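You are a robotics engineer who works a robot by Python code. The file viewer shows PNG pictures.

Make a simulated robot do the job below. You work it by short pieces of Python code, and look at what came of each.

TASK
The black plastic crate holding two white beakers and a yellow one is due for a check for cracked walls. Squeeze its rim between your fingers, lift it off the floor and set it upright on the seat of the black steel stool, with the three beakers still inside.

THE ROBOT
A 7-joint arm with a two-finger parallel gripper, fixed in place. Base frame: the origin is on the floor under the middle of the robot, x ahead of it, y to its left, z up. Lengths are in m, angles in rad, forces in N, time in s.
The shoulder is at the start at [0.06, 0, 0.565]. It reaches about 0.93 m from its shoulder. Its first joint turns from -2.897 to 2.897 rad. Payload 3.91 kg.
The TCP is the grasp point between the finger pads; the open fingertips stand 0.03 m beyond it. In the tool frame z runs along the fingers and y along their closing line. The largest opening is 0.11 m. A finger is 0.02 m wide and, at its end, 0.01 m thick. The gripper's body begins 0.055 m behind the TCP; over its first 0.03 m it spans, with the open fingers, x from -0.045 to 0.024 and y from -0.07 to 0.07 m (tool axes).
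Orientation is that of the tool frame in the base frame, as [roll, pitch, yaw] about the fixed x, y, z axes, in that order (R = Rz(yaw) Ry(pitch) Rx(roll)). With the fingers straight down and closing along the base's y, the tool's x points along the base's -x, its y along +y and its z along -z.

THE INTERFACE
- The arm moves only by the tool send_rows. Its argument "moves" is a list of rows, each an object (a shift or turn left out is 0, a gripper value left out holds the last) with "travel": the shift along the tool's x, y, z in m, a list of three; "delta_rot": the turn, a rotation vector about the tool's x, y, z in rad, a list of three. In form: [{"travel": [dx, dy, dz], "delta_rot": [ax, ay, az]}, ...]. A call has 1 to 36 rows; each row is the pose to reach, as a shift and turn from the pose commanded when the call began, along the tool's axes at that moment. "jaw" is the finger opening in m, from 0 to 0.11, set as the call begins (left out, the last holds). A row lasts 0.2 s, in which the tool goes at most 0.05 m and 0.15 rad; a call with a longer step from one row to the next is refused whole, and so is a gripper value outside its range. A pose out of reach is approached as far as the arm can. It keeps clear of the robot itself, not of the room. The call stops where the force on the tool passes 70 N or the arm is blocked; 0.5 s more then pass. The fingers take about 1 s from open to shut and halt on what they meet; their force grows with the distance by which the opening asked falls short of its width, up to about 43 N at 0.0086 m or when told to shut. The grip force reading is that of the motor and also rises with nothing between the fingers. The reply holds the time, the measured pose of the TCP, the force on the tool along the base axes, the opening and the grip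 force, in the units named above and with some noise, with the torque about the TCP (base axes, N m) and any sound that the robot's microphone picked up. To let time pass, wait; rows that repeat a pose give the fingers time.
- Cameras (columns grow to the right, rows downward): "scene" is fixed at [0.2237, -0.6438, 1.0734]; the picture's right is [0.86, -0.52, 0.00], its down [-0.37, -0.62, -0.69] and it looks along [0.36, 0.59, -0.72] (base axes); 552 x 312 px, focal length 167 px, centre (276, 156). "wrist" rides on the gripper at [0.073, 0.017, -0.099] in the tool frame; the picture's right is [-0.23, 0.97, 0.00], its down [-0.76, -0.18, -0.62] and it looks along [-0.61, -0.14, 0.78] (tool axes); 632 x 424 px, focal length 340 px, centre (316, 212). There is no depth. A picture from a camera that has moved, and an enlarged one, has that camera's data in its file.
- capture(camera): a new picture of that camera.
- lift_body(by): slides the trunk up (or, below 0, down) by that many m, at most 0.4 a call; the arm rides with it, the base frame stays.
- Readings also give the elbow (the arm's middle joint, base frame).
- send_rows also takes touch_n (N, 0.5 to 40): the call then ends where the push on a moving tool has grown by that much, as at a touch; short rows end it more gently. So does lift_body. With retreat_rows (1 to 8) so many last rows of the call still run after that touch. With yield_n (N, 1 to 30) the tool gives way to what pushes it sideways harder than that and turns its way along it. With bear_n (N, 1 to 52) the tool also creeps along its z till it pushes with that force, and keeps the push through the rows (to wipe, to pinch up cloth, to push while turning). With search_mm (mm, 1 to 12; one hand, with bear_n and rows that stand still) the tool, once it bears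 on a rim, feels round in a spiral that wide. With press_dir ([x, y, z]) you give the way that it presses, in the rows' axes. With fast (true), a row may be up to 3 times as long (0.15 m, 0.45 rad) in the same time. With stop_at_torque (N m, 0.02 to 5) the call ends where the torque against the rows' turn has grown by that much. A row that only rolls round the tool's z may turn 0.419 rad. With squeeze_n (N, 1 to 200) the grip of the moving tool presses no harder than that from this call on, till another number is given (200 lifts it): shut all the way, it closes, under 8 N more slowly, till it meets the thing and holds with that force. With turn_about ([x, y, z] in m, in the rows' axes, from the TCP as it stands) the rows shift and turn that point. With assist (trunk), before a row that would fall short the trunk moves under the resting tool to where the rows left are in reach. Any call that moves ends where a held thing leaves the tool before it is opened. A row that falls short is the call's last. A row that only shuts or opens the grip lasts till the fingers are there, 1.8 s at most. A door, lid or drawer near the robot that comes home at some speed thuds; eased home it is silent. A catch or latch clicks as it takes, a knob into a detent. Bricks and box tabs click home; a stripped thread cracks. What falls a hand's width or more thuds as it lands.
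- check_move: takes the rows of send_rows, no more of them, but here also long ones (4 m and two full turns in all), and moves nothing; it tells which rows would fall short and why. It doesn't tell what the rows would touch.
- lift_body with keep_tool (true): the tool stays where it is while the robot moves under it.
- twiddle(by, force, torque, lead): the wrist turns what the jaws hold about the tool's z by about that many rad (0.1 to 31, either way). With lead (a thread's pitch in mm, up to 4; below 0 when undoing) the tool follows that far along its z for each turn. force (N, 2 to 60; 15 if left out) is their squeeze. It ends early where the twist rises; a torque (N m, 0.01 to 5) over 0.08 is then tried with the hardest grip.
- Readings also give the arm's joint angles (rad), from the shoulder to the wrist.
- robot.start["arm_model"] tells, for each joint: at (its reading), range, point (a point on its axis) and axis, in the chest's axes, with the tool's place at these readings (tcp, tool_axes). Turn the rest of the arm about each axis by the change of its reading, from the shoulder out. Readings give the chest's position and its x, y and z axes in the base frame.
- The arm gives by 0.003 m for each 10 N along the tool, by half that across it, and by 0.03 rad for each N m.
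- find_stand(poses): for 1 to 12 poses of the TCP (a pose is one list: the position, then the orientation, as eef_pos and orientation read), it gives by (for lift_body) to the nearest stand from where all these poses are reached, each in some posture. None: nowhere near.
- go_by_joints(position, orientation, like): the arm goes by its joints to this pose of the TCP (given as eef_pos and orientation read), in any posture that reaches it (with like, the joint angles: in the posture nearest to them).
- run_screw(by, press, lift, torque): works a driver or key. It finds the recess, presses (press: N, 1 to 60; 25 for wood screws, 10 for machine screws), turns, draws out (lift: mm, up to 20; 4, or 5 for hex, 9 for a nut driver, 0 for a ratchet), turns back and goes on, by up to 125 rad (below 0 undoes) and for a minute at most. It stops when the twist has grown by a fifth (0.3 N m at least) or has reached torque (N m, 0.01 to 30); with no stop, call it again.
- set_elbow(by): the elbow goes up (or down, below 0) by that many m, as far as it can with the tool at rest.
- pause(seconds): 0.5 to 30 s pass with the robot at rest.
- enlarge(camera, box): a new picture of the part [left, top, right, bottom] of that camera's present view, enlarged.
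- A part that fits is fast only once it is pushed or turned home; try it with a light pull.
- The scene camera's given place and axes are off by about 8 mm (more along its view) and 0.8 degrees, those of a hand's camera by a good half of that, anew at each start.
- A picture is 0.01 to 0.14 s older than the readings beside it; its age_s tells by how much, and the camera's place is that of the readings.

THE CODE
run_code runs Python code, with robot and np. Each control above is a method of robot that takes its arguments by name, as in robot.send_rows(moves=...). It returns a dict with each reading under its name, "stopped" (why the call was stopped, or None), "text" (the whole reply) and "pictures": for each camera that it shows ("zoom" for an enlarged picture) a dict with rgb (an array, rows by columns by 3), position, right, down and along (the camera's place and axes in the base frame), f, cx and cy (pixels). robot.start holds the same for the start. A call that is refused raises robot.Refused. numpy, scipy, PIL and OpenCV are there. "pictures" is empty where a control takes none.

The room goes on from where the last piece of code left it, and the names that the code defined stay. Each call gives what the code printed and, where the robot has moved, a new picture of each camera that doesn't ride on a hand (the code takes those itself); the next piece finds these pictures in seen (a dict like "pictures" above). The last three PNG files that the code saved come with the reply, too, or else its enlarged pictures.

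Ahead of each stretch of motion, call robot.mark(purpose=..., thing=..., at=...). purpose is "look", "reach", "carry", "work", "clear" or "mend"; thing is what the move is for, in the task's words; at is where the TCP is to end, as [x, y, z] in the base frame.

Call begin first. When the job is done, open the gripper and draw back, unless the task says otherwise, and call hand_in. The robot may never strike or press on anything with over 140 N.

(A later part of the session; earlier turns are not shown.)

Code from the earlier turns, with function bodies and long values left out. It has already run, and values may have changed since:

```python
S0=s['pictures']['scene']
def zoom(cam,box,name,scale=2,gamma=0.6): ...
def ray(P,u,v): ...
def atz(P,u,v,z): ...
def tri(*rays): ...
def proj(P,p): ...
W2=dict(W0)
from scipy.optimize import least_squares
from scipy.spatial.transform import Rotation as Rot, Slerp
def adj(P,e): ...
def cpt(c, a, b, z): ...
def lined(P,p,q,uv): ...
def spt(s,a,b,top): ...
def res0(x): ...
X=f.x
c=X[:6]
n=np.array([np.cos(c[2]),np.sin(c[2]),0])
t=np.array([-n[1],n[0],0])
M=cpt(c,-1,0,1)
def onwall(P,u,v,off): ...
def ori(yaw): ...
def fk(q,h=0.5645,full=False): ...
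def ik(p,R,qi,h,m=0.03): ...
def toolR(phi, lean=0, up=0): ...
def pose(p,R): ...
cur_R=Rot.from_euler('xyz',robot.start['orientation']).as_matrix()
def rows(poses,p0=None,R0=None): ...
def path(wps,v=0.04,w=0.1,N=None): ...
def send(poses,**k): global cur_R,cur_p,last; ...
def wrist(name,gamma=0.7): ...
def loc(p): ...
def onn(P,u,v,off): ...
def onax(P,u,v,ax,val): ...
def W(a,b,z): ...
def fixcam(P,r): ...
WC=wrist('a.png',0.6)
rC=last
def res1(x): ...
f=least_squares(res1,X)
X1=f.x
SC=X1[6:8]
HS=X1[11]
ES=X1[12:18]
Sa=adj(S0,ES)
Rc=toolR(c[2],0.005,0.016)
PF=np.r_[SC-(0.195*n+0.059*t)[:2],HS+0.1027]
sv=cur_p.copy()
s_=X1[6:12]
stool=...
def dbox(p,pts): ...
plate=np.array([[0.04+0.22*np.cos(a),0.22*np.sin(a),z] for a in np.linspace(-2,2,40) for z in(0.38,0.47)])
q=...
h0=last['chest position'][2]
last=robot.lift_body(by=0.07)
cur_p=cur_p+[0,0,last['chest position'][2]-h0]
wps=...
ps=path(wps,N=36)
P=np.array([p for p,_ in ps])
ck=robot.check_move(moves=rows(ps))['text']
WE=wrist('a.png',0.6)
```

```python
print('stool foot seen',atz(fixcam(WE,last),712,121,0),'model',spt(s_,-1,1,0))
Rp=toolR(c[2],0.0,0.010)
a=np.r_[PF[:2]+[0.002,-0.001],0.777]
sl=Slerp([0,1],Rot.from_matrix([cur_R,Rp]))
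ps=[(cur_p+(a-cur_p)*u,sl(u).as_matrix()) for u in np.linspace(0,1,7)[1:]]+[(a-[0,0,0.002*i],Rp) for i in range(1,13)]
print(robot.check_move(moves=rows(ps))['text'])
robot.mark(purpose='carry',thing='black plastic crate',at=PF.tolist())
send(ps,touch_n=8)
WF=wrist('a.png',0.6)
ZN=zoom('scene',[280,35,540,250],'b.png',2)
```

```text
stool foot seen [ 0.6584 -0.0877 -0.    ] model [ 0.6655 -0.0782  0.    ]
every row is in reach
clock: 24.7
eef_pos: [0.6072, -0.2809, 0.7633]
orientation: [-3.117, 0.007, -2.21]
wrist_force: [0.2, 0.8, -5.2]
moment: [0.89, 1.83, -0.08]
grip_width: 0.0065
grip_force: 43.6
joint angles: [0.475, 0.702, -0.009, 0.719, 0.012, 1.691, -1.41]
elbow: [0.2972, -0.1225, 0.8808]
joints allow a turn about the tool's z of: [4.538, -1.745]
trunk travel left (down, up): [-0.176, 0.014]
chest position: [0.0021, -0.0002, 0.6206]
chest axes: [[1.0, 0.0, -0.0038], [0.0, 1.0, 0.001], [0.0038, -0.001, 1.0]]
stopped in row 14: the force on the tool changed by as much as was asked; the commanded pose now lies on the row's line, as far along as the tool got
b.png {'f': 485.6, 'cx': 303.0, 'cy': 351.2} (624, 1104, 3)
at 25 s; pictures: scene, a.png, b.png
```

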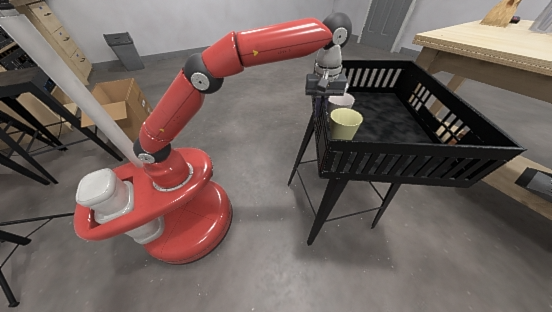

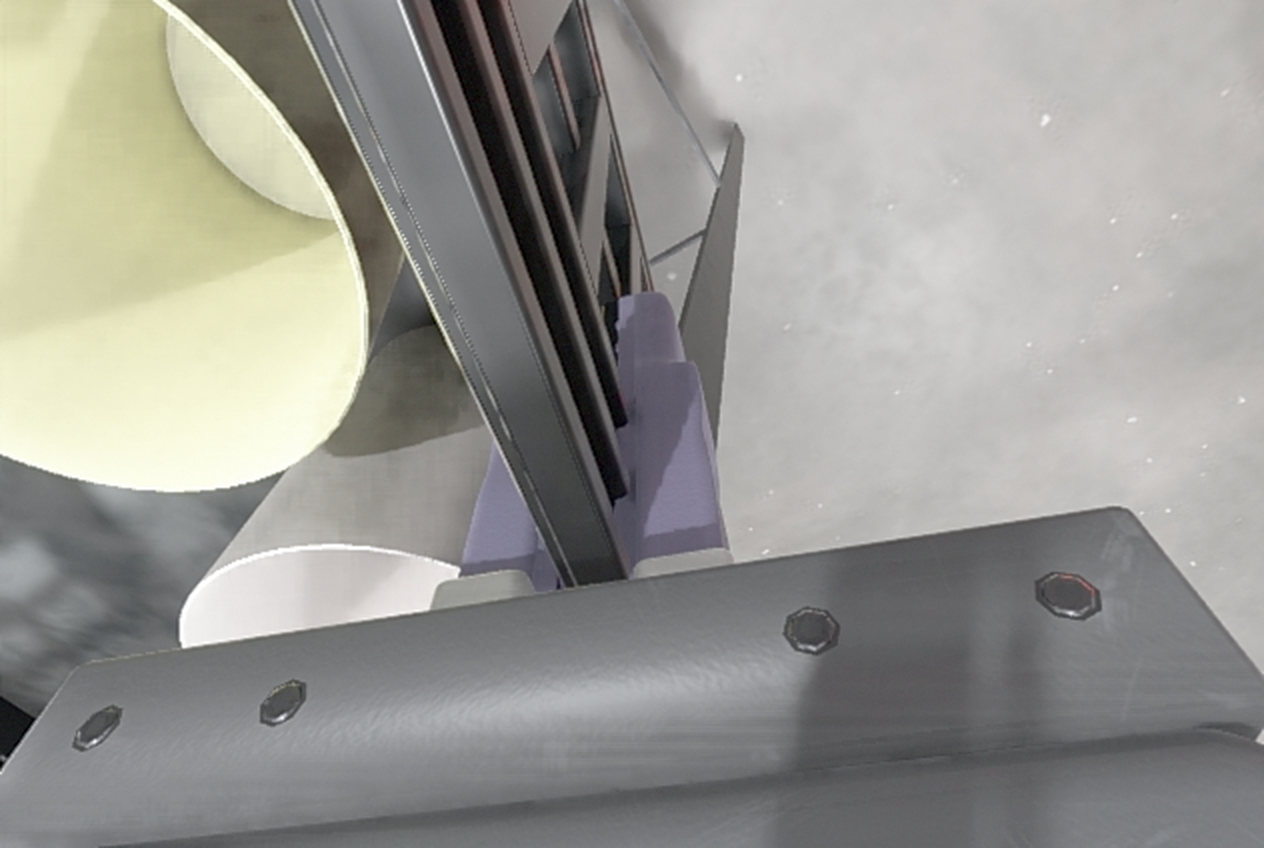

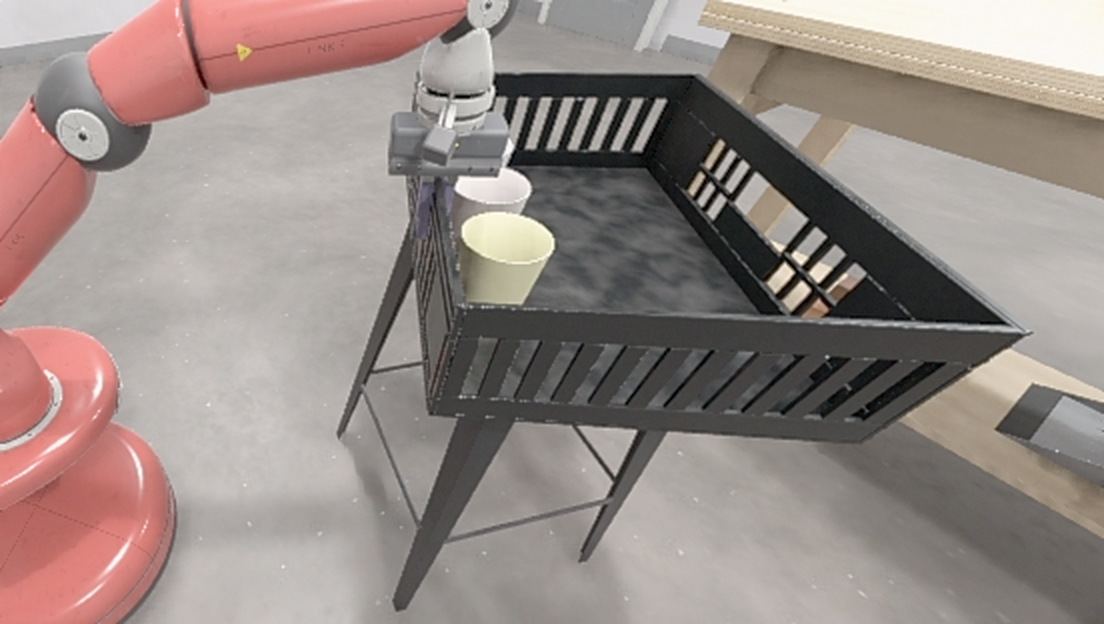

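```python
cur_p=np.r_[a[:2],last['eef_pos'][2]];cur_R=Rp
ps=[(cur_p+np.array([-0.002,0.001,0.0])*u,toolR(c[2],-0.009*u,0.010-0.028*u)) for u in(0.25,0.55,0.85,1)]
send(ps)
```

```text
clock: 25.7
eef_pos: [0.6055, -0.2803, 0.7646]
orientation: [-3.139, 0.001, -2.214]
wrist_force: [1.4, -1.2, -2.9]
moment: [0.62, 1.76, -0.05]
grip_width: 0.0065
grip_force: 42.6
joint angles: [0.471, 0.714, -0.01, 0.695, 0.01, 1.726, -1.407]
elbow: [0.3055, -0.1256, 0.8761]
joints allow a turn about the tool's z of: [4.538, -1.745]
trunk travel left (down, up): [-0.176, 0.014]
chest position: [0.0021, -0.0003, 0.6206]
chest axes: [[1.0, 0.0, -0.0039], [0.0001, 1.0, 0.0011], [0.0039, -0.0011, 1.0]]
at 26 s; pictures: scene
```

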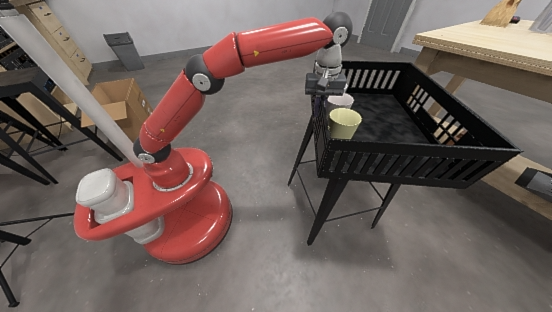

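```python
held=np.array(last['eef_pos'])
robot.mark(purpose='clear',thing='black plastic crate',at=[0.50,-0.21,0.90])
send([(cur_p,cur_R)],jaw=0.036)
WG=wrist('a.png',0.6)
```

```text
clock: 28.2
eef_pos: [0.6017, -0.2763, 0.7648]
orientation: [3.135, -0.007, -2.206]
wrist_force: [-0.2, -0.2, 0.3]
mean force: [0.04, -0.3, -1.21]
moment: [-0.03, -0.01, 0.0]
grip_width: 0.036
grip_force: 0.0
joint angles: [0.468, 0.7, -0.01, 0.723, 0.003, 1.726, -1.412]
elbow: [0.3019, -0.1225, 0.8819]
joints allow a turn about the tool's z of: [4.712, -1.745]
trunk travel left (down, up): [-0.175, 0.015]
chest position: [0.0013, -0.0008, 0.6204]
chest axes: [[1.0, 0.0, -0.0029], [0.0, 1.0, 0.0005], [0.0029, -0.0005, 1.0]]
at 28 s; pictures: scene, a.png
```

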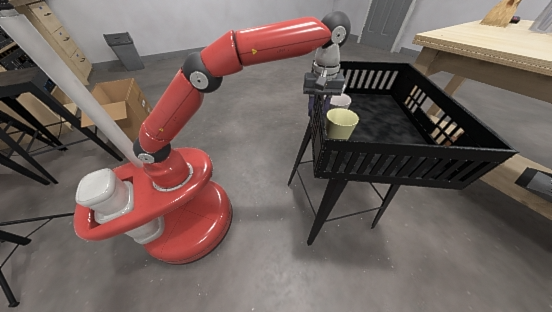

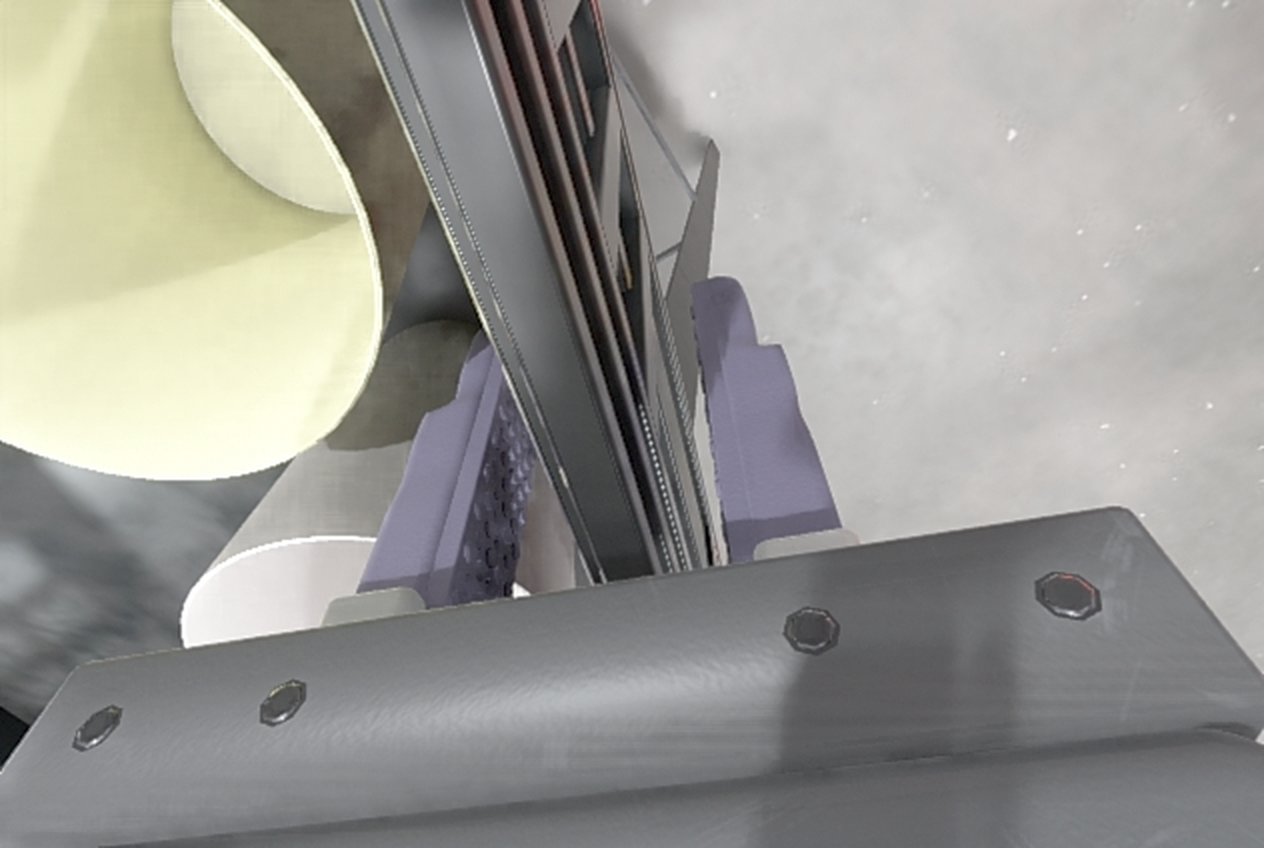

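```python
cur_p=np.array(last['eef_pos']);cur_R=Rot.from_euler('xyz',last['orientation']).as_matrix()
G_=fixcam(WG,last);zr=HS+0.152
print([((atz(G_,*uv,zr)-cur_p)@n).round(4) for uv in[(352,0),(468,0),(598,582),(655,574)]])
C_=fixcam(WC,rC);print([((atz(C_,*uv,0.152)-rC['eef_pos'])@n).round(4) for uv in[(290,0),(403,0),(568,586),(627,578)]])
wall=cur_p-0.002*n
ps=[]
for zt,th in[(0.739,0.005),(0.749,0.04),(0.763,0.10),(0.780,0.165),(0.798,0.23),(0.817,0.29),(0.835,0.34)]:
    R=toolR(c[2],0,th);d=max(zr-zt,0)
    tip=np.r_[wall[:2],zt]+n*np.tan(th)*d/2-n*0.3*max(0,zt-zr)
    ps.append((tip-0.03*R[:,2],R))
pl=ps[-1][0]
for dn,dz,th in[(0.018,0.016,0.35),(0.045,0.029,0.33),(0.074,0.038,0.30),(0.096,0.043,0.275),(0.108,0.045,0.26),(0.111,0.0455,0.255)]:
    ps.append((pl-dn*n+[0,0,dz],toolR(c[2],0,th)))
q=np.array(last['joint angles'])
for p,R in ps:
    q,e=ik(p,R,q,0.6204);print(p.round(3),q.round(2),round(e,4))
print(robot.check_move(moves=rows(ps))['text'])
```

```text
[np.float64(-0.0029), np.float64(-0.0099), np.float64(-0.0033), np.float64(-0.0098)]
[np.float64(0.0021), np.float64(-0.0051), np.float64(0.0018), np.float64(-0.0056)]
[ 0.6   -0.275  0.769] [ 0.46  0.7  -0.01  0.72  0.    1.72 -1.41] 0.0
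[ 0.6   -0.275  0.779] [ 0.46  0.68 -0.01  0.73 -0.    1.7  -1.41] 0.0
[ 0.6   -0.275  0.793] [ 0.45  0.63 -0.02  0.77 -0.01  1.64 -1.4 ] 0.0
[ 0.598 -0.274  0.81 ] [ 0.45  0.58 -0.02  0.81 -0.02  1.59 -1.4 ] 0.0
[ 0.596 -0.272  0.827] [ 0.44  0.53 -0.02  0.84 -0.03  1.54 -1.4 ] 0.0
[ 0.592 -0.269  0.846] [ 0.43  0.49 -0.03  0.88 -0.04  1.49 -1.39] 0.0
[ 0.587 -0.265  0.863] [ 0.42  0.44 -0.03  0.91 -0.05  1.46 -1.39] 0.0
[ 0.572 -0.255  0.879] [ 0.42  0.39 -0.03  0.94 -0.06  1.47 -1.38] 0.0
[ 0.551 -0.239  0.892] [ 0.41  0.33 -0.03  0.99 -0.06  1.5  -1.37] 0.0
[ 0.527 -0.222  0.901] [ 0.4   0.26 -0.02  1.05 -0.06  1.53 -1.36] 0.0
[ 0.51  -0.208  0.906] [ 0.39  0.22 -0.02  1.1  -0.06  1.56 -1.35] 0.0
[ 0.5   -0.201  0.908] [ 0.39  0.19 -0.02  1.12 -0.06  1.58 -1.34] 0.0
[ 0.498 -0.2    0.909] [ 0.39  0.19 -0.02  1.13 -0.06  1.58 -1.34] 0.0
every row is in reach
at 28 s; pictures: scene
```

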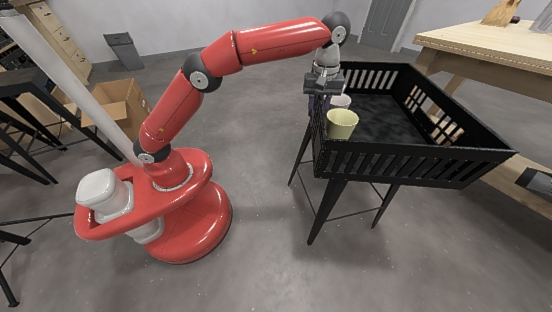

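```python
ps=[(p-0.002*n,R) for p,R in ps]
robot.mark(purpose='clear',thing='black plastic crate',at=ps[-1][0].tolist())
send(ps,jaw=0.046)
WH=wrist('a.png',0.6)
ZO=zoom('scene',[280,35,540,250],'b.png',2)
ZP=zoom('scene',[275,90,440,255],'c.png',1,1.0)
```

```text
clock: 31.3
eef_pos: [0.5038, -0.2016, 0.9073]
orientation: [-2.888, 0.006, -2.206]
wrist_force: [0.0, 0.9, 0.5]
moment: [0.0, -0.01, -0.02]
grip_width: 0.0461
grip_force: 0.1
joint angles: [0.398, 0.201, -0.014, 1.103, -0.047, 1.588, -1.353]
elbow: [0.1623, -0.0424, 0.9781]
joints allow a turn about the tool's z of: [4.363, -1.745]
trunk travel left (down, up): [-0.175, 0.015]
chest position: [0.0005, 0.0008, 0.6204]
chest axes: [[1.0, 0.0, -0.0016], [0.0, 1.0, -0.0002], [0.0016, 0.0002, 1.0]]
b.png {'f': 485.6, 'cx': 303.0, 'cy': 351.2} (624, 1104, 3)
c.png {'f': 316.3, 'cx': 121.9, 'cy': 124.8} (312, 552, 3)
at 31 s; pictures: scene, a.png, b.png, c.png
```

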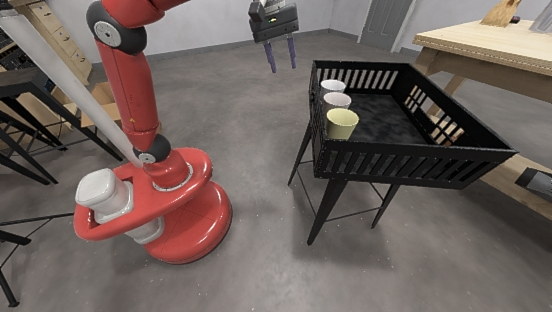

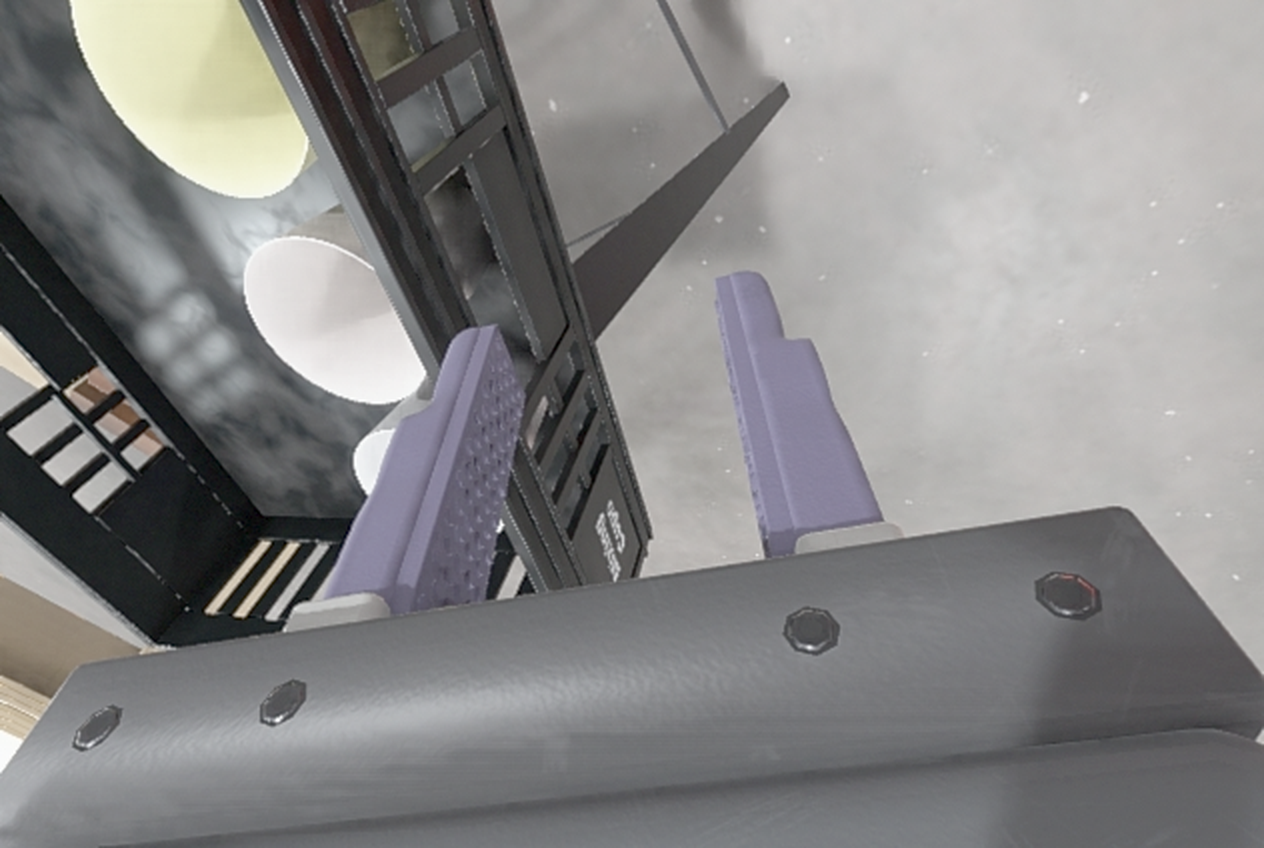

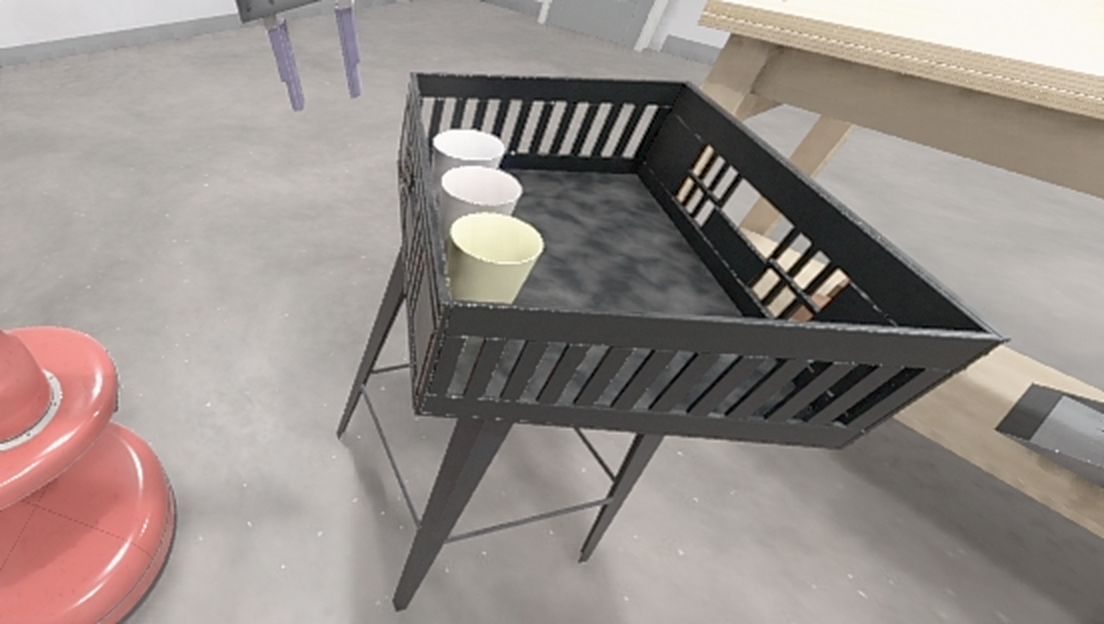

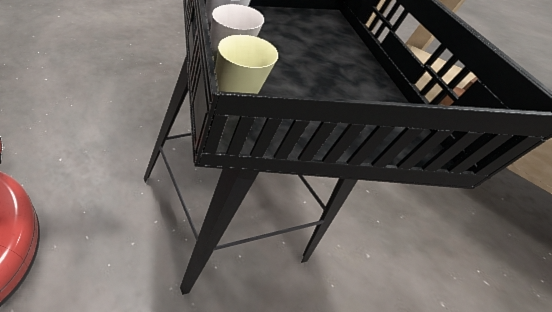

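```python
O=adj(ZO,ES);cs=np.array([atz(O,*uv,HS+0.152) for uv in[(444,306),(411,72),(694,81),(1006,341)]])
print(cs,cs.mean(0)[:2]-SC,np.linalg.norm(cs-np.roll(cs,1,0),axis=1))
```

```text
[[ 0.4684 -0.4502  0.8138]
 [ 0.7997 -0.0108  0.8138]
 [ 1.1371 -0.2618  0.8138]
 [ 0.795  -0.6922  0.8138]] [-0.0055 -0.0028] [0.4065 0.5504 0.4205 0.5498]
at 31 s; pictures: none, as the robot has not moved
```

Request:
hand_in()

```text
Handed in.
```

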